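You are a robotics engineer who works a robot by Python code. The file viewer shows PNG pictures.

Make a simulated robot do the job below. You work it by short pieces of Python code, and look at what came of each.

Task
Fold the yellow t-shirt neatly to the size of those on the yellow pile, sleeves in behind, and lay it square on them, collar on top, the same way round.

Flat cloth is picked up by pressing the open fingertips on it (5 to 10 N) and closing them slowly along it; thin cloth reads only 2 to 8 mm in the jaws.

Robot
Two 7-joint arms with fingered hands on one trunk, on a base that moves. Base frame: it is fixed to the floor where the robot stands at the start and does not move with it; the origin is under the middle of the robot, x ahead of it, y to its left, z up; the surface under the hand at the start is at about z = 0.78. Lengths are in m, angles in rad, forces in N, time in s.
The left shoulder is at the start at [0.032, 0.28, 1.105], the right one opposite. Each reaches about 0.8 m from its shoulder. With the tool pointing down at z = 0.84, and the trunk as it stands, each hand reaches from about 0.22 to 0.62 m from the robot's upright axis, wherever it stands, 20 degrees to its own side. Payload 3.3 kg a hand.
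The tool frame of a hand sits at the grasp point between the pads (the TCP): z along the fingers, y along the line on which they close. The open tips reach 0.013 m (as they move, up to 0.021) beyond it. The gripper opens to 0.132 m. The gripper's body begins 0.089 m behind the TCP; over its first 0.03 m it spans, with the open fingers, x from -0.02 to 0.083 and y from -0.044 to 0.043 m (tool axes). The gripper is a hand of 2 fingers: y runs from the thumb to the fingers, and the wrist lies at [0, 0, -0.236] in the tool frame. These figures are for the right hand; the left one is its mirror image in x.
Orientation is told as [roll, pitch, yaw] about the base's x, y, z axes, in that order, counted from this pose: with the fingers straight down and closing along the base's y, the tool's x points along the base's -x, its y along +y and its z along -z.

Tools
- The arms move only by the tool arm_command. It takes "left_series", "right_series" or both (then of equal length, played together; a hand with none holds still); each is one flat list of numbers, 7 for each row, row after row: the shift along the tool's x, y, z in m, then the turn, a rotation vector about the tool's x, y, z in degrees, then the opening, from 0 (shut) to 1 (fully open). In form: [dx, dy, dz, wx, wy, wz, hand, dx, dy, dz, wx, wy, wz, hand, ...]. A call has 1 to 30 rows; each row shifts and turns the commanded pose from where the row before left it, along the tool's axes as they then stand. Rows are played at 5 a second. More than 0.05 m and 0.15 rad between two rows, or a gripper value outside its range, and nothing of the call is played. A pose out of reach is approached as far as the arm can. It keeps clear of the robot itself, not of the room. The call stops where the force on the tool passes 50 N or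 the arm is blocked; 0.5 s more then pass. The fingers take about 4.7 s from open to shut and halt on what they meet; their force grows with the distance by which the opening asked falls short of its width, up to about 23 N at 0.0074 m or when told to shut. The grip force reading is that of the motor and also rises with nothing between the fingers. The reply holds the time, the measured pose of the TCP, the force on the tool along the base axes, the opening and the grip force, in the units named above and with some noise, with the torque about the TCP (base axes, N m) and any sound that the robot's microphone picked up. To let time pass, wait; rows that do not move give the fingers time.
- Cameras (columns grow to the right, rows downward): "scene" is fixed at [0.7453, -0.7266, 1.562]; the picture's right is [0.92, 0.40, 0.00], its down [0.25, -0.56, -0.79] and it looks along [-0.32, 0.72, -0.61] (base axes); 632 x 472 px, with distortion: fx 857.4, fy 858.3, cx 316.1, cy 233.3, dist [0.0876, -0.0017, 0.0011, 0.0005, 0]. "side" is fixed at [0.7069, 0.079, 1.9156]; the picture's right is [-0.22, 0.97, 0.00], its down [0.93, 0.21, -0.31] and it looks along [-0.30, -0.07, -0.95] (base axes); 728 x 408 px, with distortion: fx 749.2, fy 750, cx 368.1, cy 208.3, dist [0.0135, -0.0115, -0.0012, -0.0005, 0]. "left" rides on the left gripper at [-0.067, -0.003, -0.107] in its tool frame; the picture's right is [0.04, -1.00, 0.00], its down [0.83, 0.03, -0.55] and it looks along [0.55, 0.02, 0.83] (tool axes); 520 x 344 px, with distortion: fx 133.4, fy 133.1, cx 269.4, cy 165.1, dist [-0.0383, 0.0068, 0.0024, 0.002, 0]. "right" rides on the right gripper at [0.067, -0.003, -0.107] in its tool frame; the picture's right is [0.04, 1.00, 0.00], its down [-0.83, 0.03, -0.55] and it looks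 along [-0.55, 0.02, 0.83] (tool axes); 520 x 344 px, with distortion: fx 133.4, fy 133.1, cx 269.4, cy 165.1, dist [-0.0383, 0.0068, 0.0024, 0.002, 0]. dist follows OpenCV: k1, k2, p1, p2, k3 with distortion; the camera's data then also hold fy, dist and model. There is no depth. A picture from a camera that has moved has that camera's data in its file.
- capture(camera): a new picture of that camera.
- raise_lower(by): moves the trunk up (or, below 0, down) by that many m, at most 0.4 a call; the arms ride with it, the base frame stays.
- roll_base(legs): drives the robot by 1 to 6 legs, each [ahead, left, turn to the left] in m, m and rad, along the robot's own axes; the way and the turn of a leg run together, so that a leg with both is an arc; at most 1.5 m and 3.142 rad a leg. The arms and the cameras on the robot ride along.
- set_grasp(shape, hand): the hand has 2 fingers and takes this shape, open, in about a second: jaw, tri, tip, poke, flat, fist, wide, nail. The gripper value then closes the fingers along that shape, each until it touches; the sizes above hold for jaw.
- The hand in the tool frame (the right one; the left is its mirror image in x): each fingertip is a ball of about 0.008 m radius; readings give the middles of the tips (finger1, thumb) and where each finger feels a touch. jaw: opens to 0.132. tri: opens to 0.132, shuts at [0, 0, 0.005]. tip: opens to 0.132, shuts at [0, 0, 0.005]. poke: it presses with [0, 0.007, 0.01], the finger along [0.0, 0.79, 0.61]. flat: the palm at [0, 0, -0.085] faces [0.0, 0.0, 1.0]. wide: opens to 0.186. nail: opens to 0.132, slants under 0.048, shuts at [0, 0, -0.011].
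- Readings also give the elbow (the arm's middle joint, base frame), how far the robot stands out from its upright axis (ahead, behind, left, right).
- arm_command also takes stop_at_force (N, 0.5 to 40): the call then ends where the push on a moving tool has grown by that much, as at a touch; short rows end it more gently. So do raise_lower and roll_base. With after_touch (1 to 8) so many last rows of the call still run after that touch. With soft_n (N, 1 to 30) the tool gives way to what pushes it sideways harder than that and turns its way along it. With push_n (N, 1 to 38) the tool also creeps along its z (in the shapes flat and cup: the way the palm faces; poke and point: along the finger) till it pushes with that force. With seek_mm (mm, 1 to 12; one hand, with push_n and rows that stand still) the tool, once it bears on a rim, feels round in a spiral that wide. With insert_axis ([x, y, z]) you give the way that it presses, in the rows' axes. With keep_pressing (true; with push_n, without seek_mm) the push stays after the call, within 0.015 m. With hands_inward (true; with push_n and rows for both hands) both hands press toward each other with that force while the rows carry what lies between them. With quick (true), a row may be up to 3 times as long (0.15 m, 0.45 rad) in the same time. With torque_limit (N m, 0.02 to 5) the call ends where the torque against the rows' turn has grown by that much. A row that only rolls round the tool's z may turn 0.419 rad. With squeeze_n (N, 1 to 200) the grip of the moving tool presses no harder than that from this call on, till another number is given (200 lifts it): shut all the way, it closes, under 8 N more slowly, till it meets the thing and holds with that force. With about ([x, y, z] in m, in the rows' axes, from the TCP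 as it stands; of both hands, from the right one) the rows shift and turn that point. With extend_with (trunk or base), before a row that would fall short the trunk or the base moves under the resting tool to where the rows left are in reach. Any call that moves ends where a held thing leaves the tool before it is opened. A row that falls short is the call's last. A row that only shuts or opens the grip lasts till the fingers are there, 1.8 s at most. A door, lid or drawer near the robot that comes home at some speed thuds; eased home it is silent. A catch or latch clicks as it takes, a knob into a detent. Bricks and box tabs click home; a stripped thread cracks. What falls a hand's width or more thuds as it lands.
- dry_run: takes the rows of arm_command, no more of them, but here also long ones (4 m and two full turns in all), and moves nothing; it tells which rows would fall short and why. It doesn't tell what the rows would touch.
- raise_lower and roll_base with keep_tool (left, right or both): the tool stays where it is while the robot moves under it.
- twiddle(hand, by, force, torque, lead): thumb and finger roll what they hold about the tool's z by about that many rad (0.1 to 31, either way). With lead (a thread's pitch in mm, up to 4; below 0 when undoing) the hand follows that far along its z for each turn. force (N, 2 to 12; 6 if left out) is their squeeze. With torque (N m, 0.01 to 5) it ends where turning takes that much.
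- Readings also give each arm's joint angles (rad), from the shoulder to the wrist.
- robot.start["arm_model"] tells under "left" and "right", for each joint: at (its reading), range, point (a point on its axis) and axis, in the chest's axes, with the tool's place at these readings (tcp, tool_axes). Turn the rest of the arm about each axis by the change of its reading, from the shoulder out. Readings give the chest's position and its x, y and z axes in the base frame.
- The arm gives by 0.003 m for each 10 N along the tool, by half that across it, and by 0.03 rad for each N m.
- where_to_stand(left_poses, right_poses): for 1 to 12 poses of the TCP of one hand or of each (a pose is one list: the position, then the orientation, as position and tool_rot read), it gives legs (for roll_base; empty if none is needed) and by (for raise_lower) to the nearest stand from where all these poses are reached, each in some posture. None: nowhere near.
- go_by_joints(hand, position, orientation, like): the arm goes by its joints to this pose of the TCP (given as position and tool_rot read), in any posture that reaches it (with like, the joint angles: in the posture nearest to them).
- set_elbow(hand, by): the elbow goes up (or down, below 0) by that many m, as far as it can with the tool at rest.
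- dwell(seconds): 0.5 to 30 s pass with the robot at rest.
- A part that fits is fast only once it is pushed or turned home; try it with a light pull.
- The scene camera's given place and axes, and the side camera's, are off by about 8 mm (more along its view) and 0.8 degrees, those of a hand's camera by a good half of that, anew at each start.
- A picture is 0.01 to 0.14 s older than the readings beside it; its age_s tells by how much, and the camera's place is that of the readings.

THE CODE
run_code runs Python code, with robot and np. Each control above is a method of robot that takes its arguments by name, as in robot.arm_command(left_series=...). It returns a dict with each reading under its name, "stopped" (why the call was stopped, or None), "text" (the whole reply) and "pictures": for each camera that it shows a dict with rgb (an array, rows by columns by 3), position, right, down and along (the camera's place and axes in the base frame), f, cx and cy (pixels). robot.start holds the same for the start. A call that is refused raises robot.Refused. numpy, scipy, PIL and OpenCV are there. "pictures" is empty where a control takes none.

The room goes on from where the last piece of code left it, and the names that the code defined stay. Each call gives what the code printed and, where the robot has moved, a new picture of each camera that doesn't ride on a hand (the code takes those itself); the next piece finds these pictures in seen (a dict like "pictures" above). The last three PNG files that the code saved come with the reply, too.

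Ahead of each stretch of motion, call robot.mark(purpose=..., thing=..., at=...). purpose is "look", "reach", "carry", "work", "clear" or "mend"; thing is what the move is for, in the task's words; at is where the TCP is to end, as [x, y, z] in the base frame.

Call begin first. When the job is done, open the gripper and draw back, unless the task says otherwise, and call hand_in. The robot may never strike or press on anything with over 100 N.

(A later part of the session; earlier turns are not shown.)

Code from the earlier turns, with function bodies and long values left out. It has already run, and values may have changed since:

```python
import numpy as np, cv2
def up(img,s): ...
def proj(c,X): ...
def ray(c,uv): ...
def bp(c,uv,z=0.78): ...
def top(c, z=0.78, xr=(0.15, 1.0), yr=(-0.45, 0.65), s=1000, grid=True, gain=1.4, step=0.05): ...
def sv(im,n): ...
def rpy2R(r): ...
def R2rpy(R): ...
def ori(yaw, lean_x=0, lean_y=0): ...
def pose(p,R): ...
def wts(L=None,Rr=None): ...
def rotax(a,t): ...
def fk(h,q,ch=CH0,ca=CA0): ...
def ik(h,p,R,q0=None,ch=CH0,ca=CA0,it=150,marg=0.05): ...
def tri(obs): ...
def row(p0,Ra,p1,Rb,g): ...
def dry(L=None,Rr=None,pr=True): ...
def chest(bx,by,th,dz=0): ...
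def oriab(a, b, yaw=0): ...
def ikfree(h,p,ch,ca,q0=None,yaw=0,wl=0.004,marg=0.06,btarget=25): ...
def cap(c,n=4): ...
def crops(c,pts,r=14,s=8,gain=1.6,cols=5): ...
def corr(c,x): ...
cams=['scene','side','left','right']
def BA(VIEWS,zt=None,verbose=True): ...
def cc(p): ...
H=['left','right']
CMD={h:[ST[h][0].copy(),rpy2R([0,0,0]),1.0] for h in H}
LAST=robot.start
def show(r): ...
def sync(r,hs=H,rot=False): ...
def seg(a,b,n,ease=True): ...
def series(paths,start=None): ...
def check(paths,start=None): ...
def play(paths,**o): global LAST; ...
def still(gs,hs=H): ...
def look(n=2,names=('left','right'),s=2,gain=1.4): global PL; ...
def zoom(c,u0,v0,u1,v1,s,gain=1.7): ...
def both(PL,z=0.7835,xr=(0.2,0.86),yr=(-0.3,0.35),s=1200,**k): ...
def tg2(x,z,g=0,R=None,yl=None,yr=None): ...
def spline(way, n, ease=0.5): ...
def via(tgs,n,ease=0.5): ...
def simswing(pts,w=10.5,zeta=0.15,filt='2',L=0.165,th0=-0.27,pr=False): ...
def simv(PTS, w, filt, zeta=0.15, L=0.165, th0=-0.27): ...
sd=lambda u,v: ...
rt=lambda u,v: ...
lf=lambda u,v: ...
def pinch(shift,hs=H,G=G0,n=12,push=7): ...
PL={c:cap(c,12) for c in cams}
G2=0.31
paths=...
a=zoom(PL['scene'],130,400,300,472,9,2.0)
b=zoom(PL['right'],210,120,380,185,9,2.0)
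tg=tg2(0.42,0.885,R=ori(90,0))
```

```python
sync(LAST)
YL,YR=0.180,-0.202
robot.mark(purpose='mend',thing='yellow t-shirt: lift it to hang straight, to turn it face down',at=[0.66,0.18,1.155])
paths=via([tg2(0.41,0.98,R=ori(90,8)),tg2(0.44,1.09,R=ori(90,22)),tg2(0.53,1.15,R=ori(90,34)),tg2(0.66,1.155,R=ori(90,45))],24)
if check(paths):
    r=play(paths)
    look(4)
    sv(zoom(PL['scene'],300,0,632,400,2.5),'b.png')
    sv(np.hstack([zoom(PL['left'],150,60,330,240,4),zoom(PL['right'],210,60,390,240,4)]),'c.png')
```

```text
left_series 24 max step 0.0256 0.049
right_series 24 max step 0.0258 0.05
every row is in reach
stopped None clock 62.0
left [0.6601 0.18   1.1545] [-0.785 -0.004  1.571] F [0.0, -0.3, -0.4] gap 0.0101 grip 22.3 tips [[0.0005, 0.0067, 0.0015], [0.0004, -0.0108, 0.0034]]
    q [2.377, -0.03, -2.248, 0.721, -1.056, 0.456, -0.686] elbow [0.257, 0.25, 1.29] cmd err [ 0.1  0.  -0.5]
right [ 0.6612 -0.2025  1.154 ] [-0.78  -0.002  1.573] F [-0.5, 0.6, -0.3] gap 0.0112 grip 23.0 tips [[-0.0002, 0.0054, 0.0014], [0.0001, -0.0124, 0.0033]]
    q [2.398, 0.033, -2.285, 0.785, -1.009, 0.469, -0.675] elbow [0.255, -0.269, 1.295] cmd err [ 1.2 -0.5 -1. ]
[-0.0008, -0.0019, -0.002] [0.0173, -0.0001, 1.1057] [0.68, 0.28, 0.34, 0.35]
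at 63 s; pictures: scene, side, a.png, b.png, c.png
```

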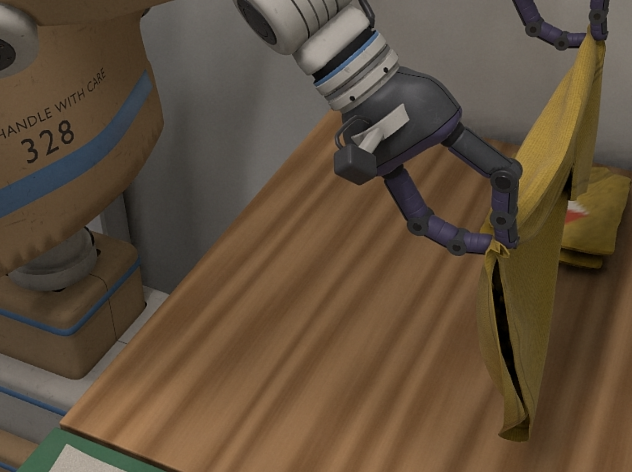

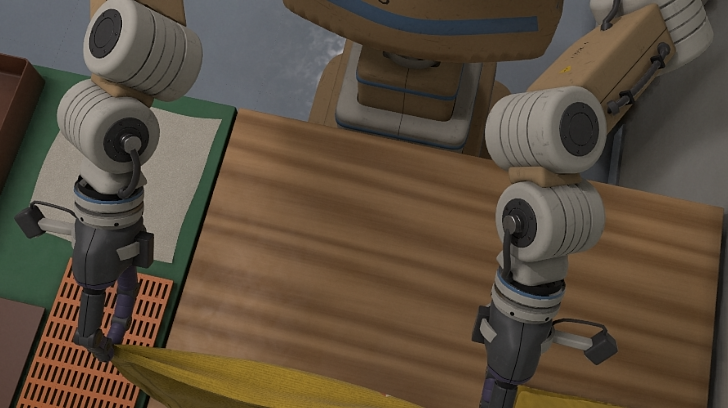

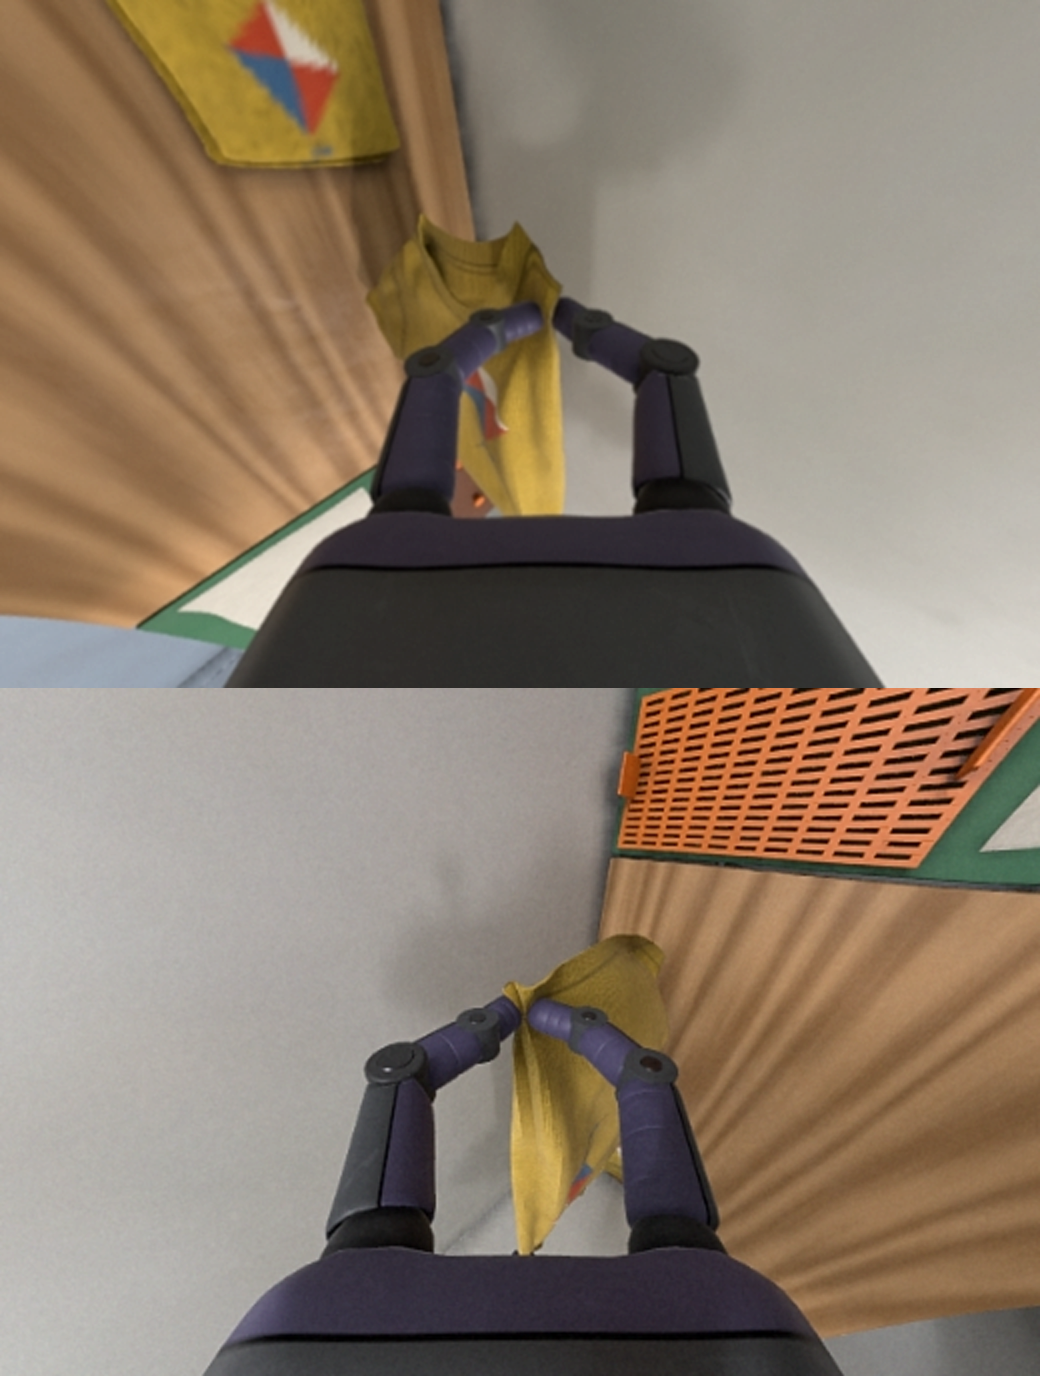

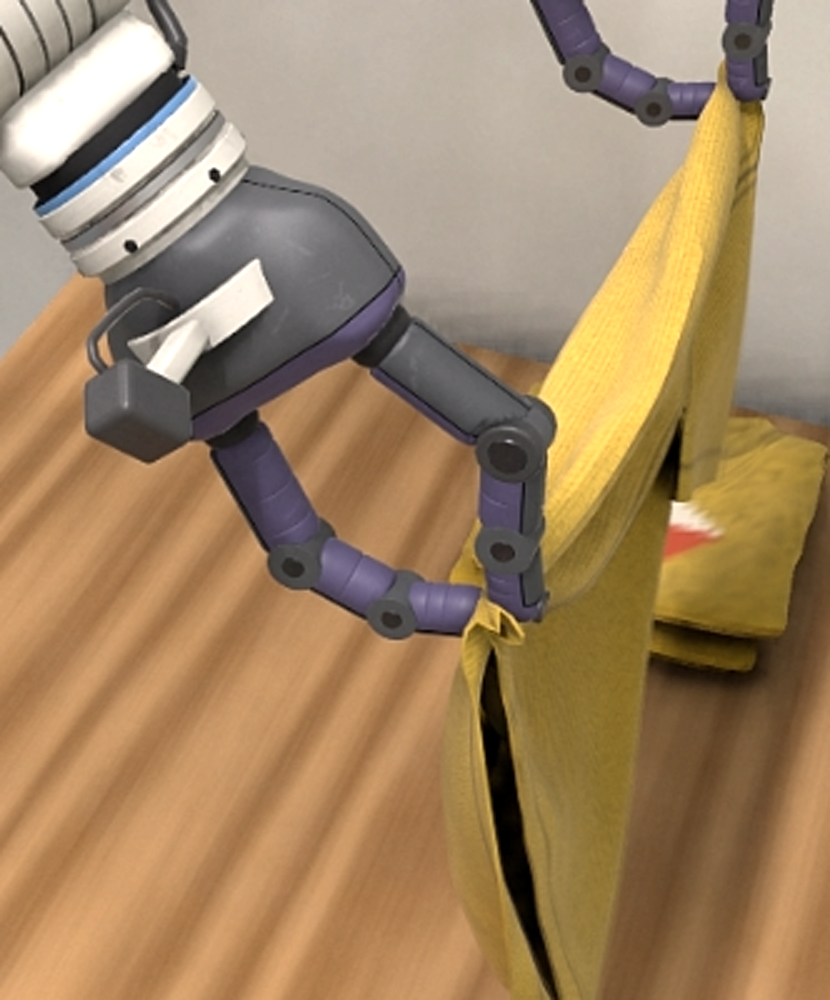

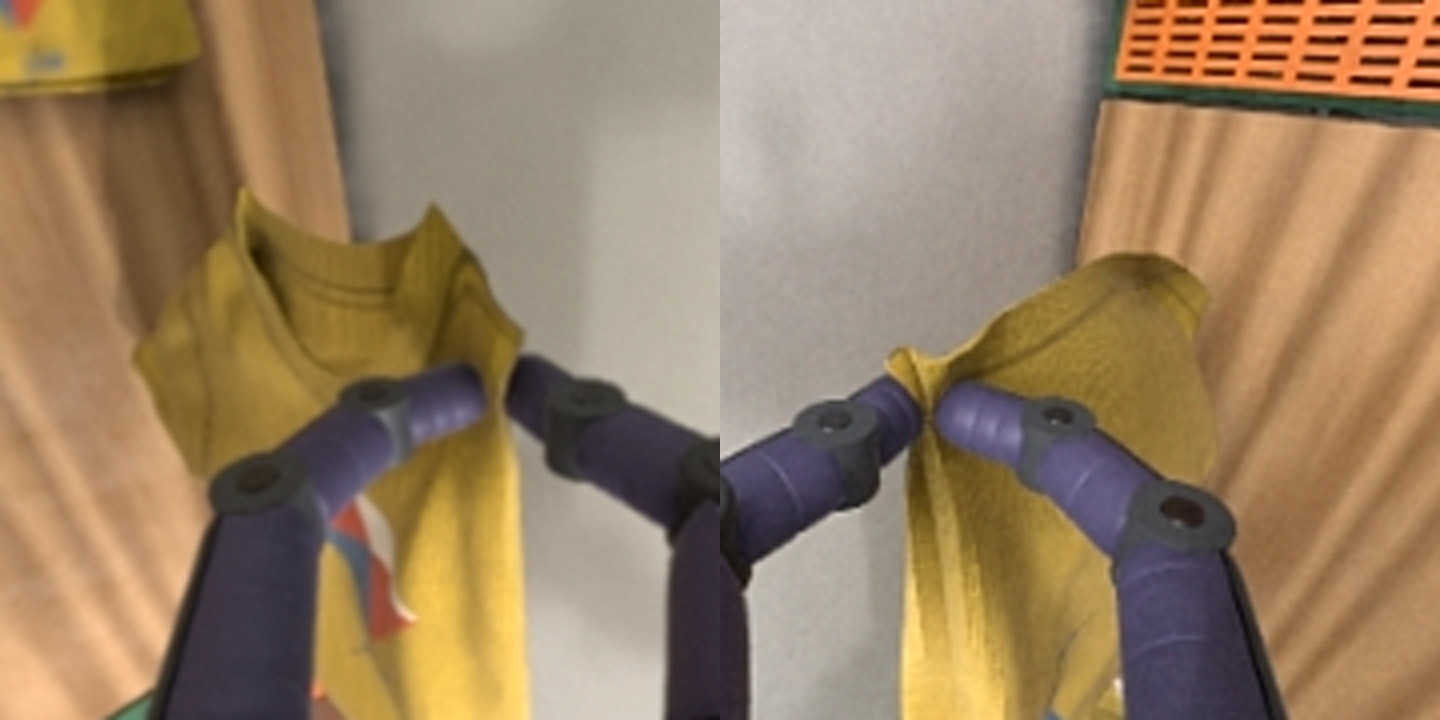

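```python
PL={c:cap(c,8) for c in cams}; PH2=PL
S_,D_,L_,R_=[cc(PL[c]) for c in cams]
print('hem bottom',tri([(S_,(514,438)),(R_,(331,134))]))
u=(150+133/4,60+358/4)
for z in (0.80,0.82,0.84): X=bp(L_,[u],z)[0]; print(X.round(3),proj(R_,X).round(1),proj(S_,X).round(1))
sv(np.hstack([zoom(PL['right'],270,200,350,280,8,2.2),zoom(PL['scene'],460,372,560,452,8,2.2)]),'a.png')
```

```text
hem bottom (array([ 0.70125029, -0.15490401,  0.8830304 ]), [array([-4.6,  2.1]), array([-1.9,  0.8])])
[0.644 0.081 0.8  ] [334.9 194.8] [501.3 326.9]
[0.641 0.089 0.82 ] [332.8 199.5] [502.8 310.7]
[0.639 0.096 0.84 ] [330.7 204.4] [504.4 294.4]
at 63 s; pictures: a.png
```

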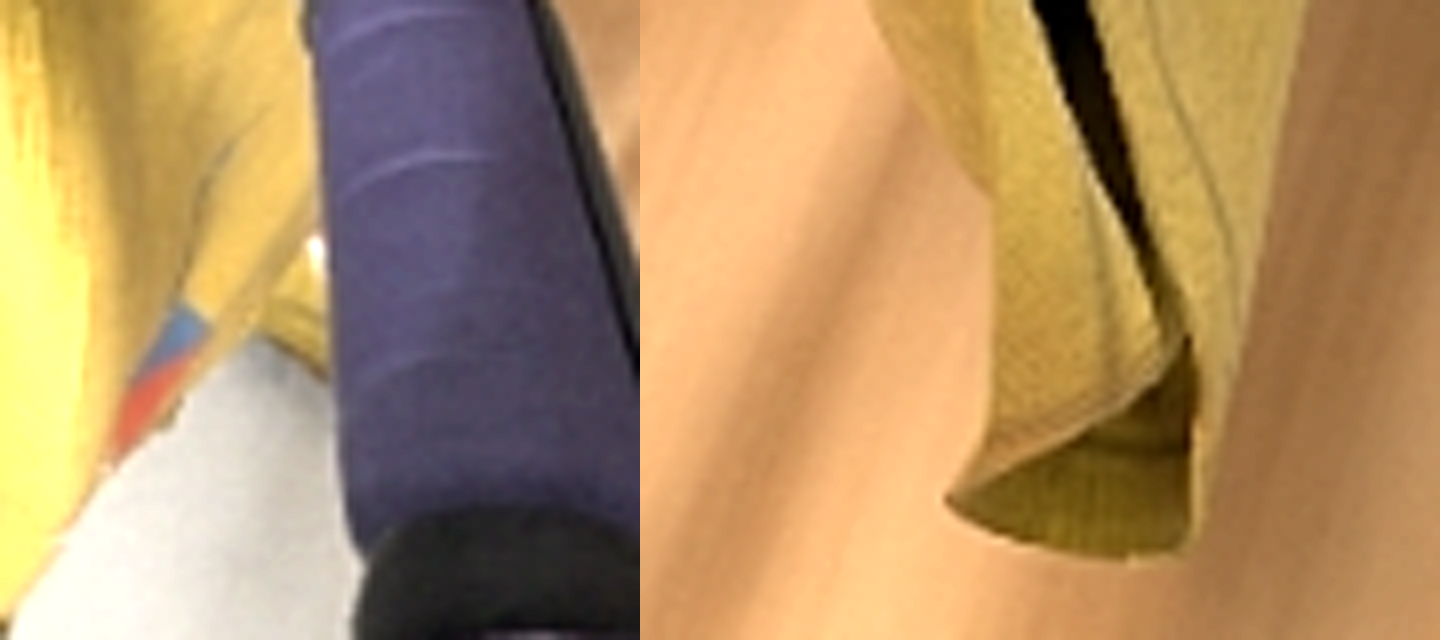

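```python
sync(LAST)
robot.mark(purpose='work',thing='yellow t-shirt: lay it face down',at=[0.34,0.18,0.803])
W=[(0.678,1.156,48),(0.70,1.156,51),(0.712,1.154,53),(0.666,1.138,48),(0.622,1.118,43),(0.583,1.095,38),(0.552,1.07,34),(0.528,1.046,31),(0.512,1.028,29)]
paths={h:[tg2(x,z,R=ori(90,a))[h] for x,z,a in W] for h in H}
if check(paths):
    r=play(paths)
    look(4)
    sv(zoom(PL['scene'],250,80,632,472,2.5),'b.png')
    sv(np.hstack([zoom(PL['left'],150,60,330,240,4),zoom(PL['right'],210,60,390,240,4)]),'c.png')
```

```text
left_series 9 max step 0.0487 0.087
right_series 9 max step 0.0487 0.087
every row is in reach
stopped None clock 66.2
left [0.5117 0.1797 1.0277] [-0.508  0.002  1.567] F [0.2, -0.2, -0.4] gap 0.0101 grip 23.0 tips [[0.0005, 0.0067, 0.0015], [0.0004, -0.0108, 0.0034]]
    q [2.431, 0.318, -2.005, 1.674, -1.201, 0.239, -0.232] elbow [0.239, 0.347, 1.301] cmd err [-0.3 -0.3 -0.3]
right [ 0.5101 -0.2018  1.0279] [-0.501 -0.005  1.574] F [-0.3, 0.6, -0.3] gap 0.0112 grip 23.4 tips [[0.0, 0.0054, 0.0025], [0.0001, -0.0124, 0.0033]]
    q [2.414, 0.393, -1.972, 1.695, -1.244, 0.222, -0.286] elbow [0.237, -0.368, 1.294] cmd err [-1.9  0.2 -0.1]
[-0.0008, -0.0019, -0.002] [0.0167, -0.0001, 1.1048] [0.54, 0.28, 0.41, 0.44]
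at 67 s; pictures: scene, side, a.png, b.png, c.png
```

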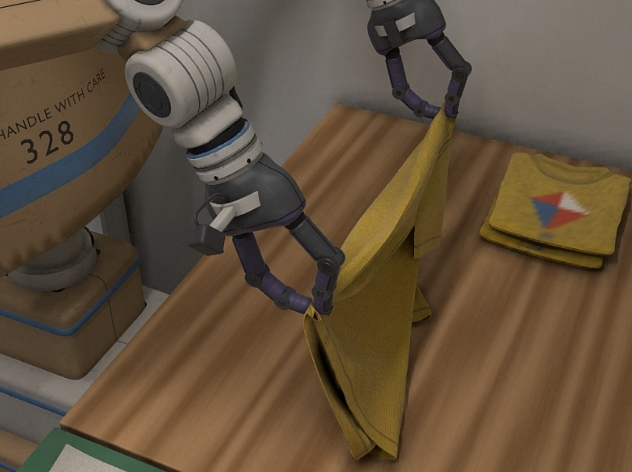

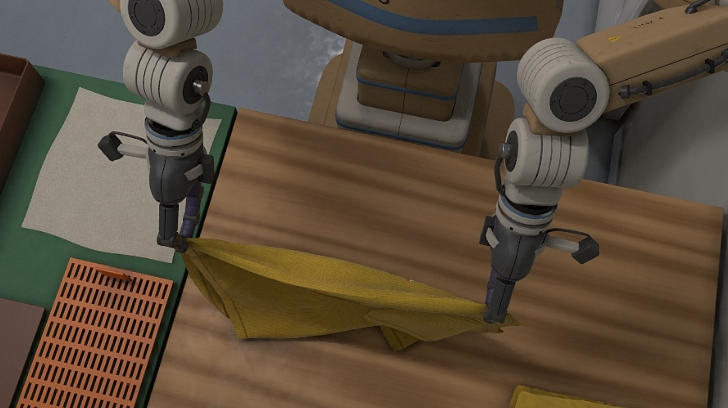

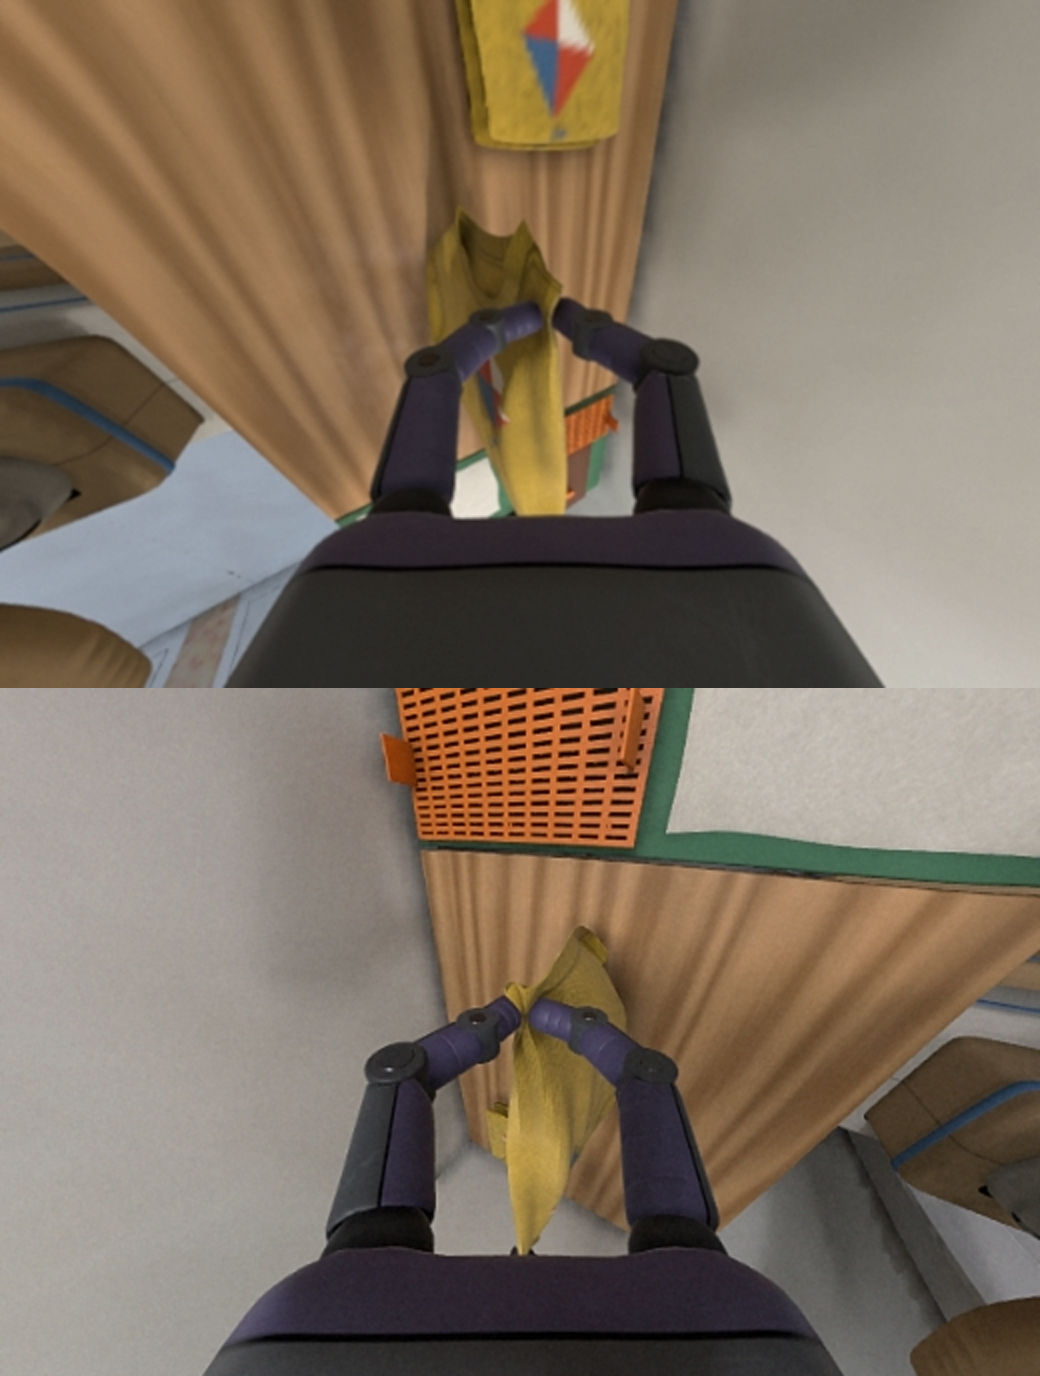

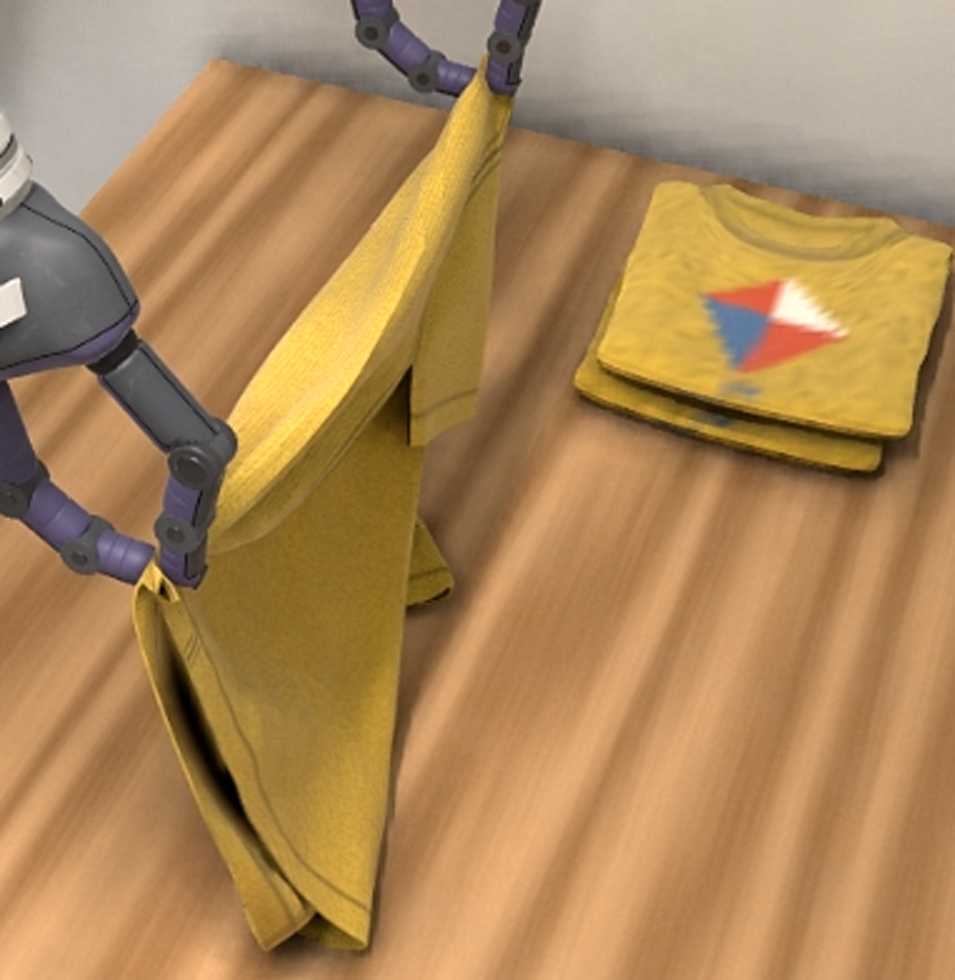

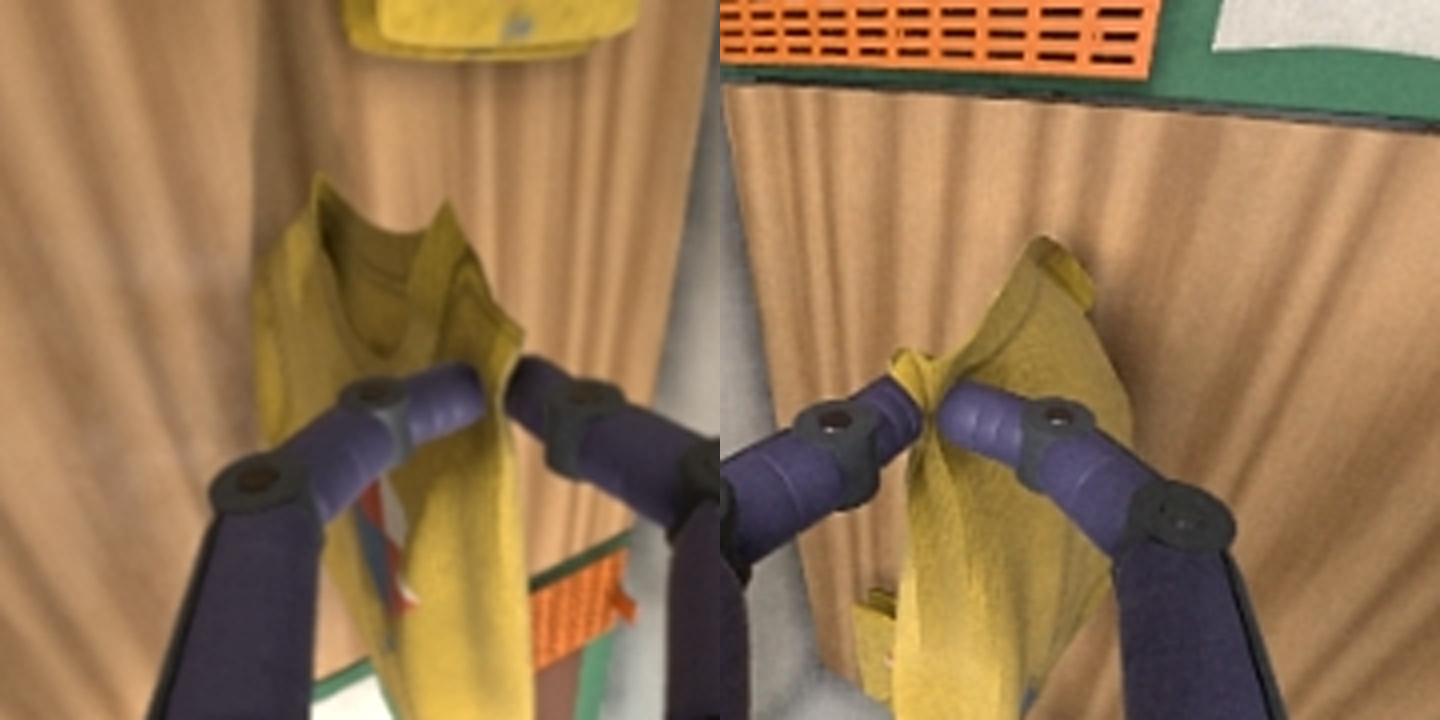

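```python
paths=via([tg2(0.44,0.985,R=ori(90,20)),tg2(0.35,0.895,R=ori(90,8)),tg2(0.275,0.803,R=ori(90,0))],16)
if check(paths):
    r=play(paths)
    look(4)
    sv(both(PL),'b.png')
    sv(zoom(PL['scene'],80,150,500,472,3),'c.png')
```

```text
left_series 16 max step 0.026 0.042
right_series 16 max step 0.026 0.042
every row is in reach
stopped None clock 71.0
left [0.2745 0.1799 0.8031] [0.002 0.    1.571] F [0.4, -0.1, -0.2] gap 0.0097 grip 22.6 tips [[0.0005, 0.0067, 0.0015], [0.0004, -0.0108, 0.0034]]
    q [2.005, 0.361, -2.011, 2.351, -1.117, 0.047, 0.351] elbow [0.298, 0.359, 1.198] cmd err [-0.5 -0.1  0.1]
right [ 0.2736 -0.2018  0.8045] [ 0.009 -0.004  1.567] F [-0.2, 0.2, -0.1] gap 0.0108 grip 23.2 tips [[-0.0001, 0.006, 0.0024], [-0.0005, -0.011, 0.0031]]
    q [2.019, 0.45, -2.035, 2.384, -1.119, 0.047, 0.295] elbow [0.29, -0.384, 1.198] cmd err [-1.4  0.2  1.5]
[-0.0008, -0.0019, -0.002] [0.0163, -0.0002, 1.1056] [0.37, 0.28, 0.43, 0.45]
at 71 s; pictures: scene, side, a.png, b.png, c.png
```

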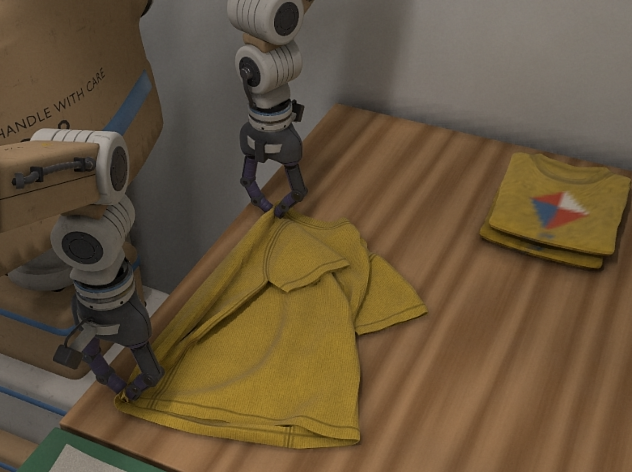

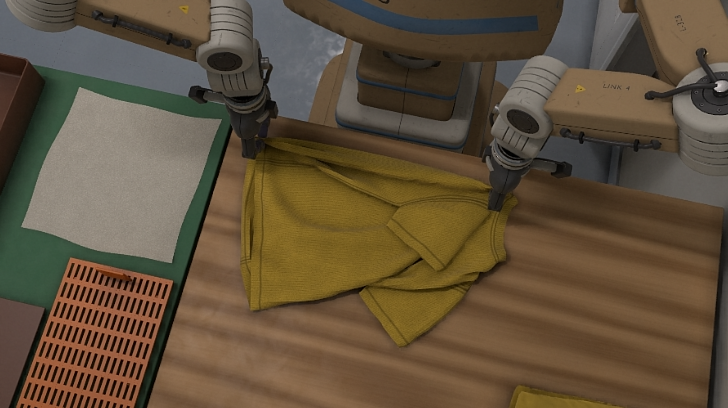

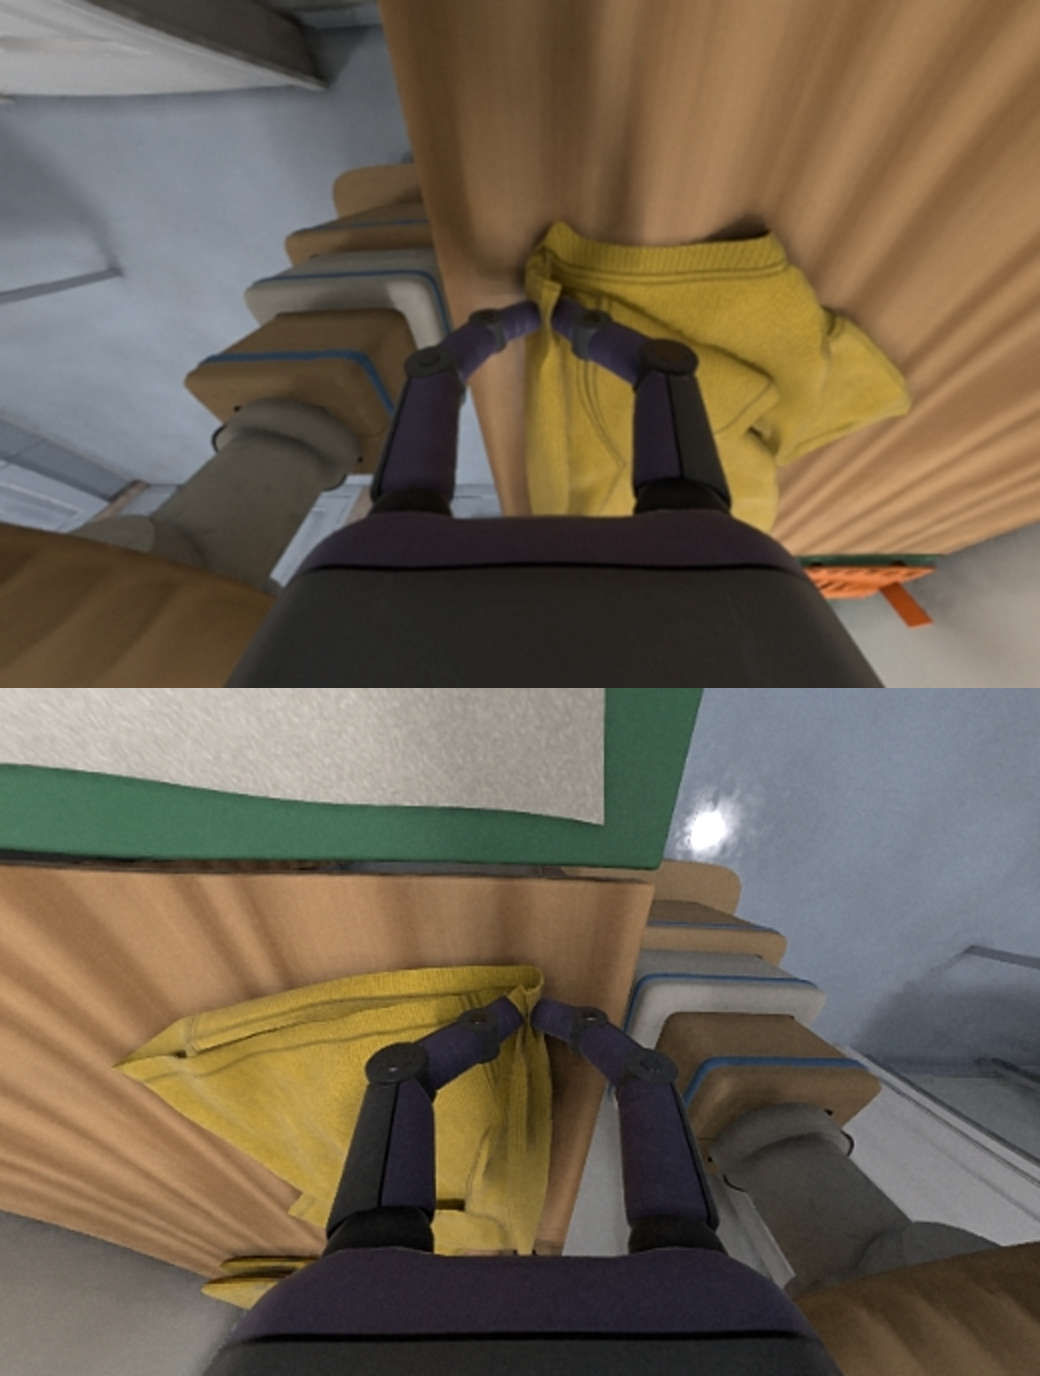

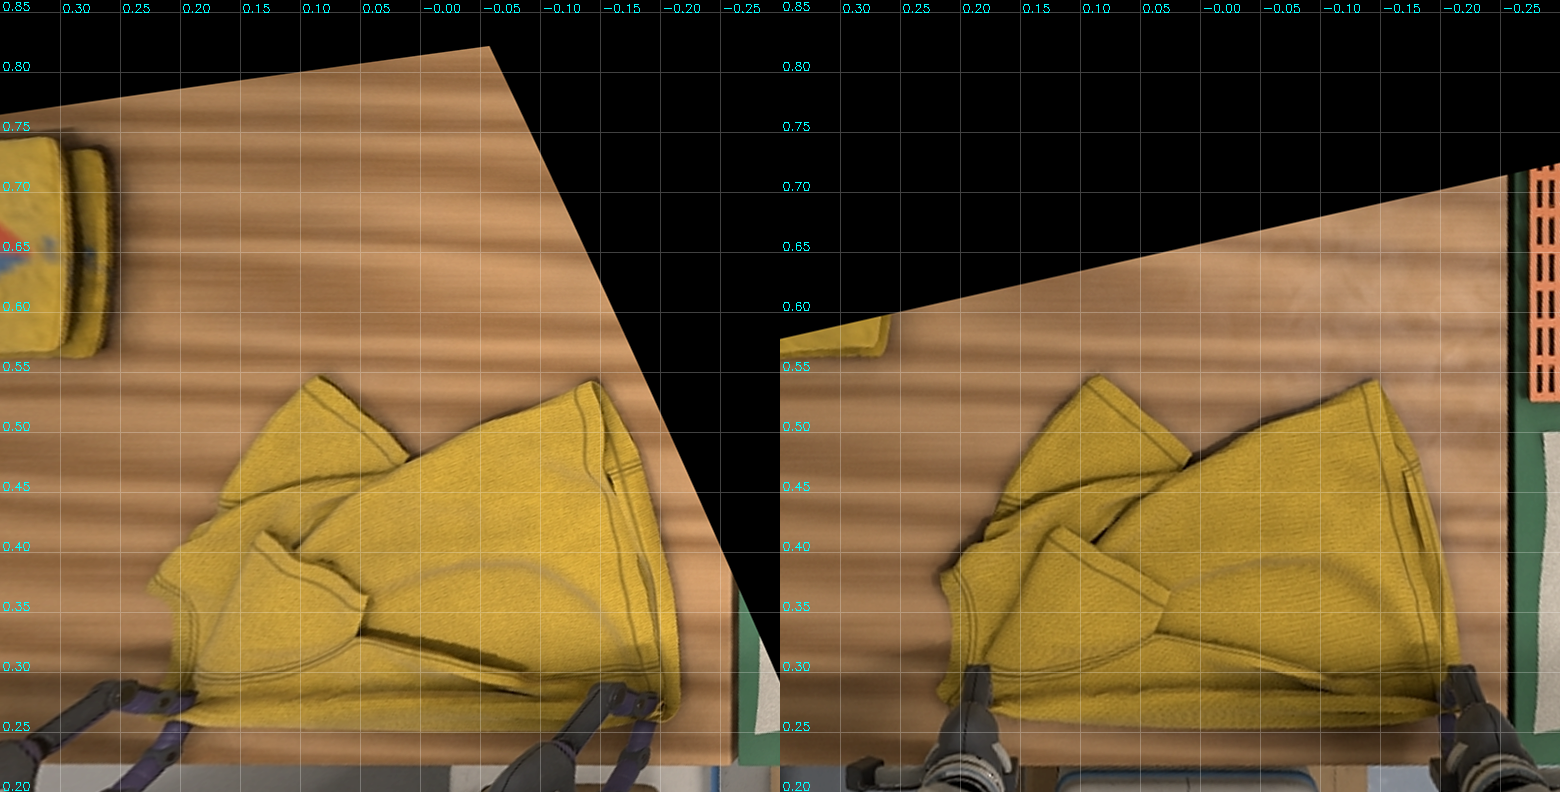

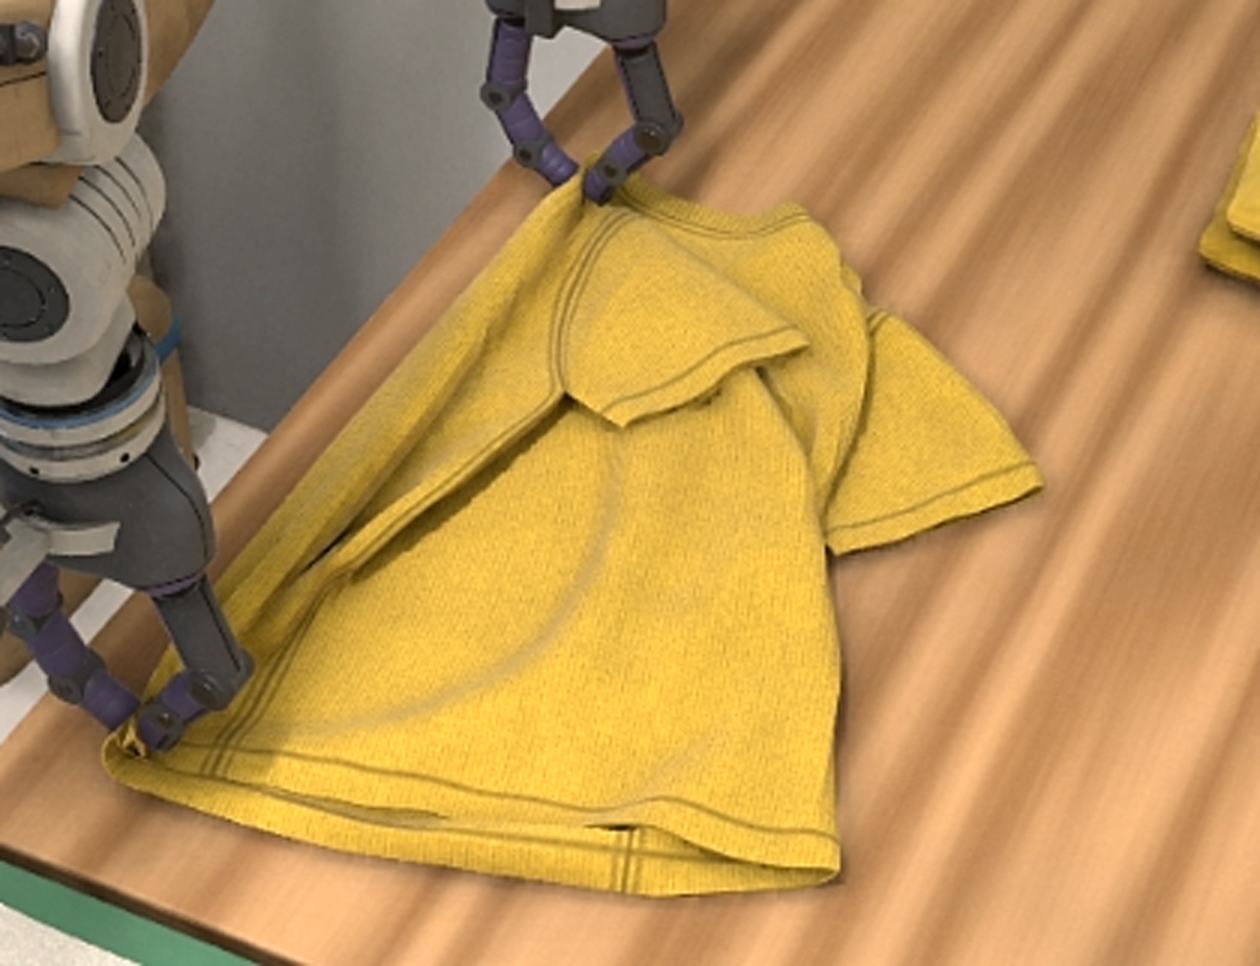

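```python
sync(LAST)
robot.mark(purpose='mend',thing='yellow t-shirt: take the hem corner at its side seam',at=[0.297,-0.178,0.795])
p=CMD['right'][0]
G3=0.27
paths={'right':[[p+[dx,dy,dz],ori(90),g] for dx,dy,dz,g in ((0,0,0,0.06),(0,0,0,0.12),(0,0,0.002,0.18),(0.001,0.001,0.008,0.23),(0.005,0.005,0.016,G3),(0.013,0.014,0.02,G3),(0.02,0.021,0.018,G3),(0.022,0.023,0.016,G3))]}
if check(paths):
    r=play(paths)
    look(5)
    kw=dict(xr=(0.22,0.42),yr=(-0.26,-0.08),s=3000,step=0.02)
    sv(np.hstack([top(cc(PL['scene']),0.786,**kw),top(cc(PL['right']),0.786,**kw),top(cc(PL['side']),0.786,**kw)]),'b.png')
```

```text
right_series 8 max step 0.0127 0.0
every row is in reach
stopped None clock 73.7
left [0.2744 0.1799 0.8032] [0.002 0.    1.571] F [0.4, -0.1, 0.0] gap 0.0097 grip 23.2 tips [[0.0005, 0.0067, 0.0015], [0.0004, -0.0108, 0.0034]]
    q [2.005, 0.361, -2.011, 2.351, -1.117, 0.047, 0.351] elbow [0.298, 0.359, 1.198] cmd err [-0.1  0.   0.1]
right [ 0.2957 -0.179   0.8206] [ 0.009 -0.004  1.567] F [-0.4, 0.2, 0.3] gap 0.0349 grip 0.1 tips [[-0.0001, 0.0264, 0.0053], [0.0, -0.0261, 0.005]]
    q [2.046, 0.387, -1.988, 2.269, -1.131, 0.143, 0.264] elbow [0.292, -0.3661, 1.208] cmd err [ 0.1 -0.2  0.1]
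[-0.0008, -0.0019, -0.002] [0.0163, -0.0001, 1.1056] [0.37, 0.28, 0.43, 0.43]
at 74 s; pictures: scene, side, a.png, b.png
```

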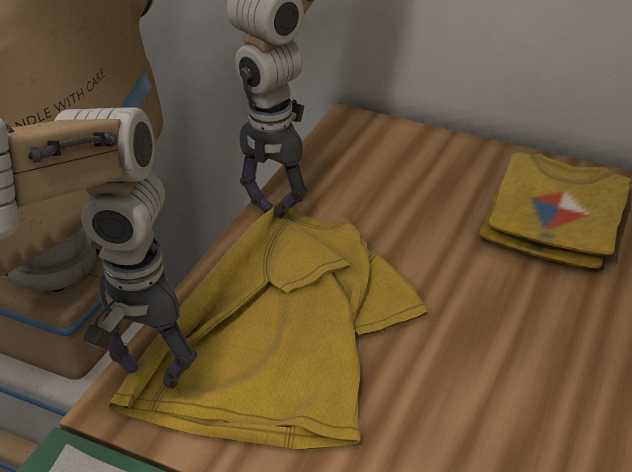

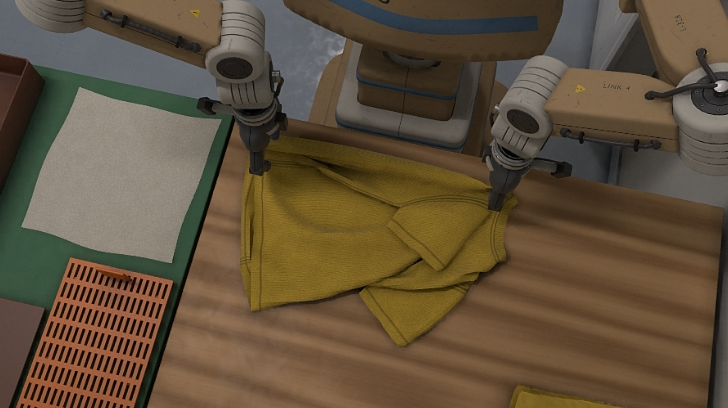

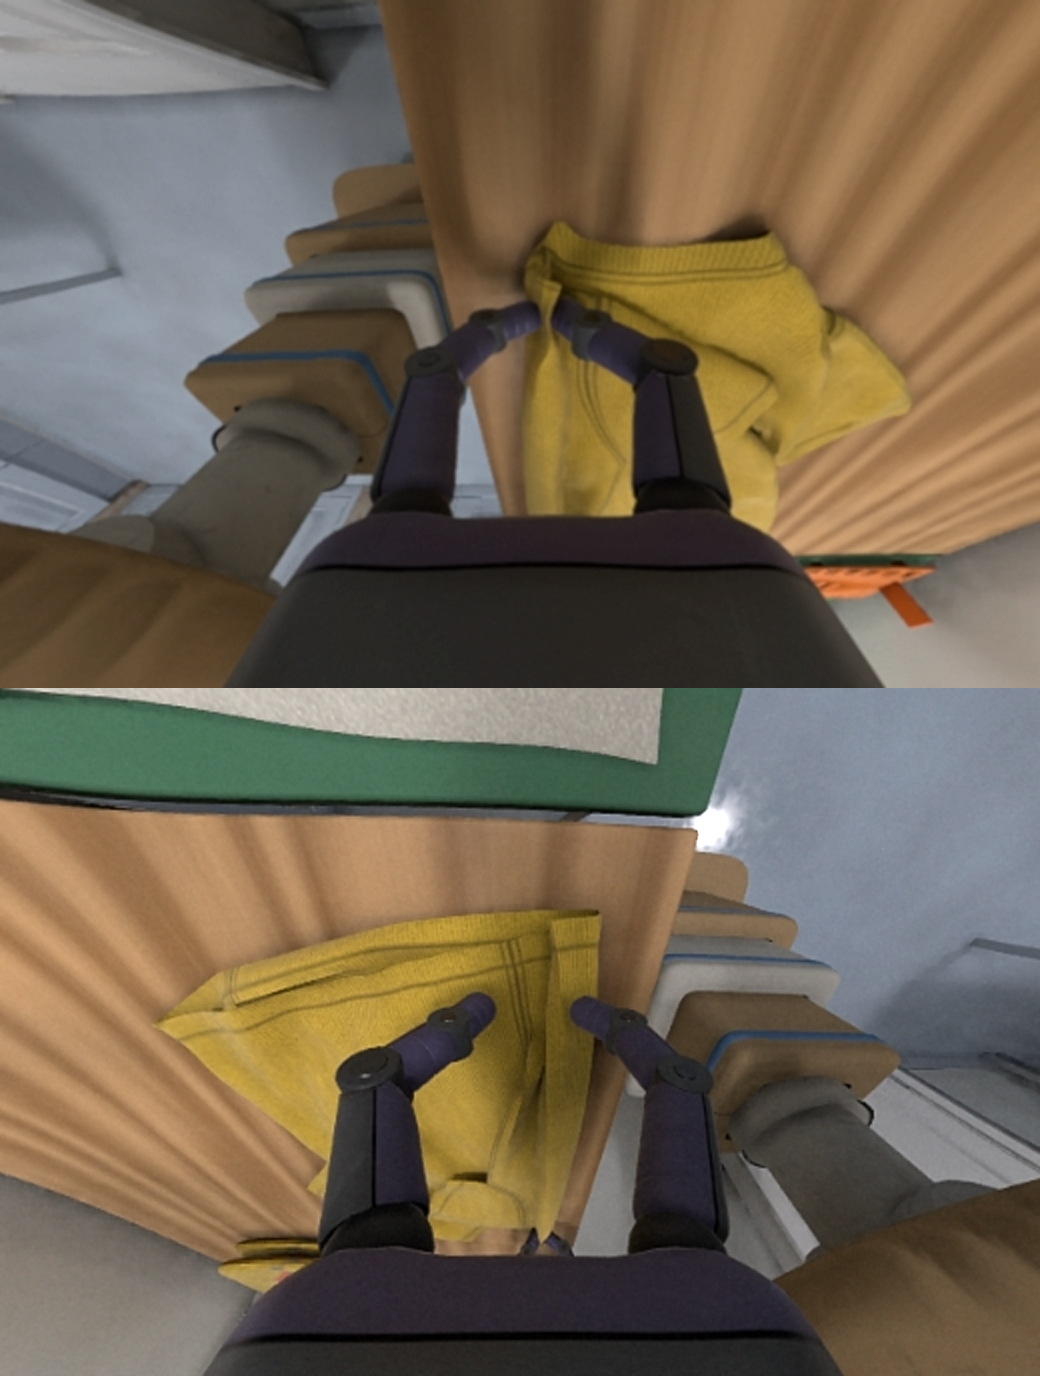

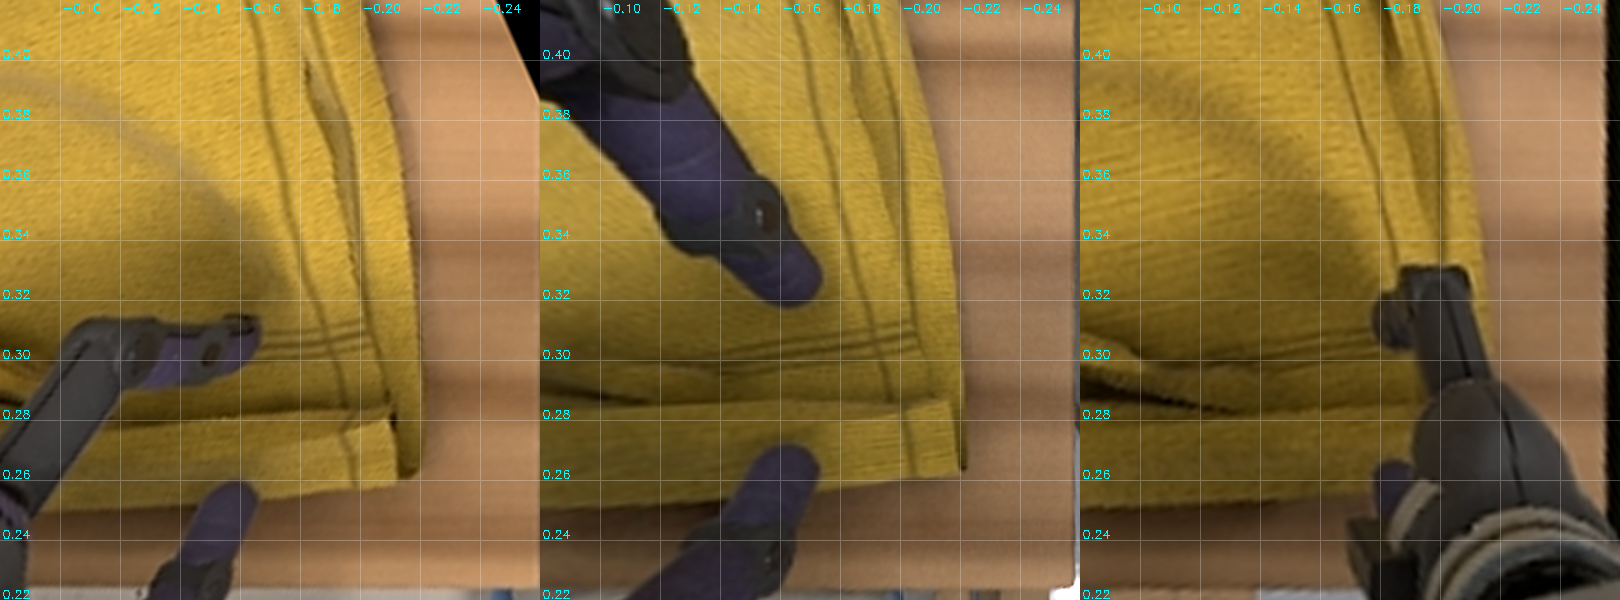

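```python
sync(LAST)
G3=0.26
paths={'right':spline([CMD['right'],[np.array([0.311,-0.186,0.812]),ori(90),G3],[np.array([0.3135,-0.187,0.7985]),ori(90),G3]],5)}
r=play(paths)
r=pinch({'right':[0,0,0]},hs=['right'],G=G3,n=14,push=6)
look(5)
sv(np.hstack([zoom(PL['scene'],90,340,210,450,6),zoom(PL['right'],205,105,325,215,6)]),'b.png')
```

```text
stopped None clock 75.0
left [0.2745 0.18   0.8032] [0.002 0.    1.571] F [0.3, -0.2, -0.3] gap 0.0097 grip 23.2 tips [[0.0005, 0.0067, 0.0015], [0.0004, -0.0108, 0.0034]]
    q [2.005, 0.361, -2.011, 2.351, -1.117, 0.047, 0.351] elbow [0.298, 0.359, 1.198] cmd err [0.1 0.1 0. ]
right [ 0.3129 -0.1869  0.7979] [ 0.01  -0.004  1.567] F [-0.6, -0.2, 0.9] gap 0.0349 grip 0.0 tips [[-0.0001, 0.0264, 0.0053], [0.0, -0.0261, 0.005]]
    q [1.998, 0.394, -2.061, 2.185, -1.096, 0.096, 0.161] elbow [0.297, -0.369, 1.194] cmd err [-0.6  0.1 -0.6]
[-0.0008, -0.0019, -0.002] [0.0164, -0.0001, 1.1056] [0.38, 0.28, 0.43, 0.44]
stopped None clock 82.5
left [0.2743 0.18   0.8032] [0.002 0.    1.571] F [0.4, -0.2, -0.1] gap 0.0097 grip 22.9 tips [[0.0005, 0.0067, 0.0015], [0.0004, -0.0108, 0.0034]]
    q [2.005, 0.361, -2.011, 2.351, -1.117, 0.047, 0.351] elbow [0.298, 0.359, 1.198] cmd err [-0.1  0.1  0. ]
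right [ 0.3139 -0.1866  0.793 ] [ 0.007 -0.004  1.567] F [0.3, -1.1, 6.3] gap 0.0076 grip 23.0 tips [[0.0003, 0.0084, 0.0034], [-0.0001, -0.0083, 0.0032]]
    q [1.981, 0.391, -2.065, 2.176, -1.096, 0.079, 0.154] elbow [0.298, -0.368, 1.189] cmd err [ 0.4  0.4 -5.5]
[-0.0008, -0.0019, -0.002] [0.0161, -0.0, 1.1056] [0.37, 0.28, 0.43, 0.43]
at 83 s; pictures: scene, side, a.png, b.png
```

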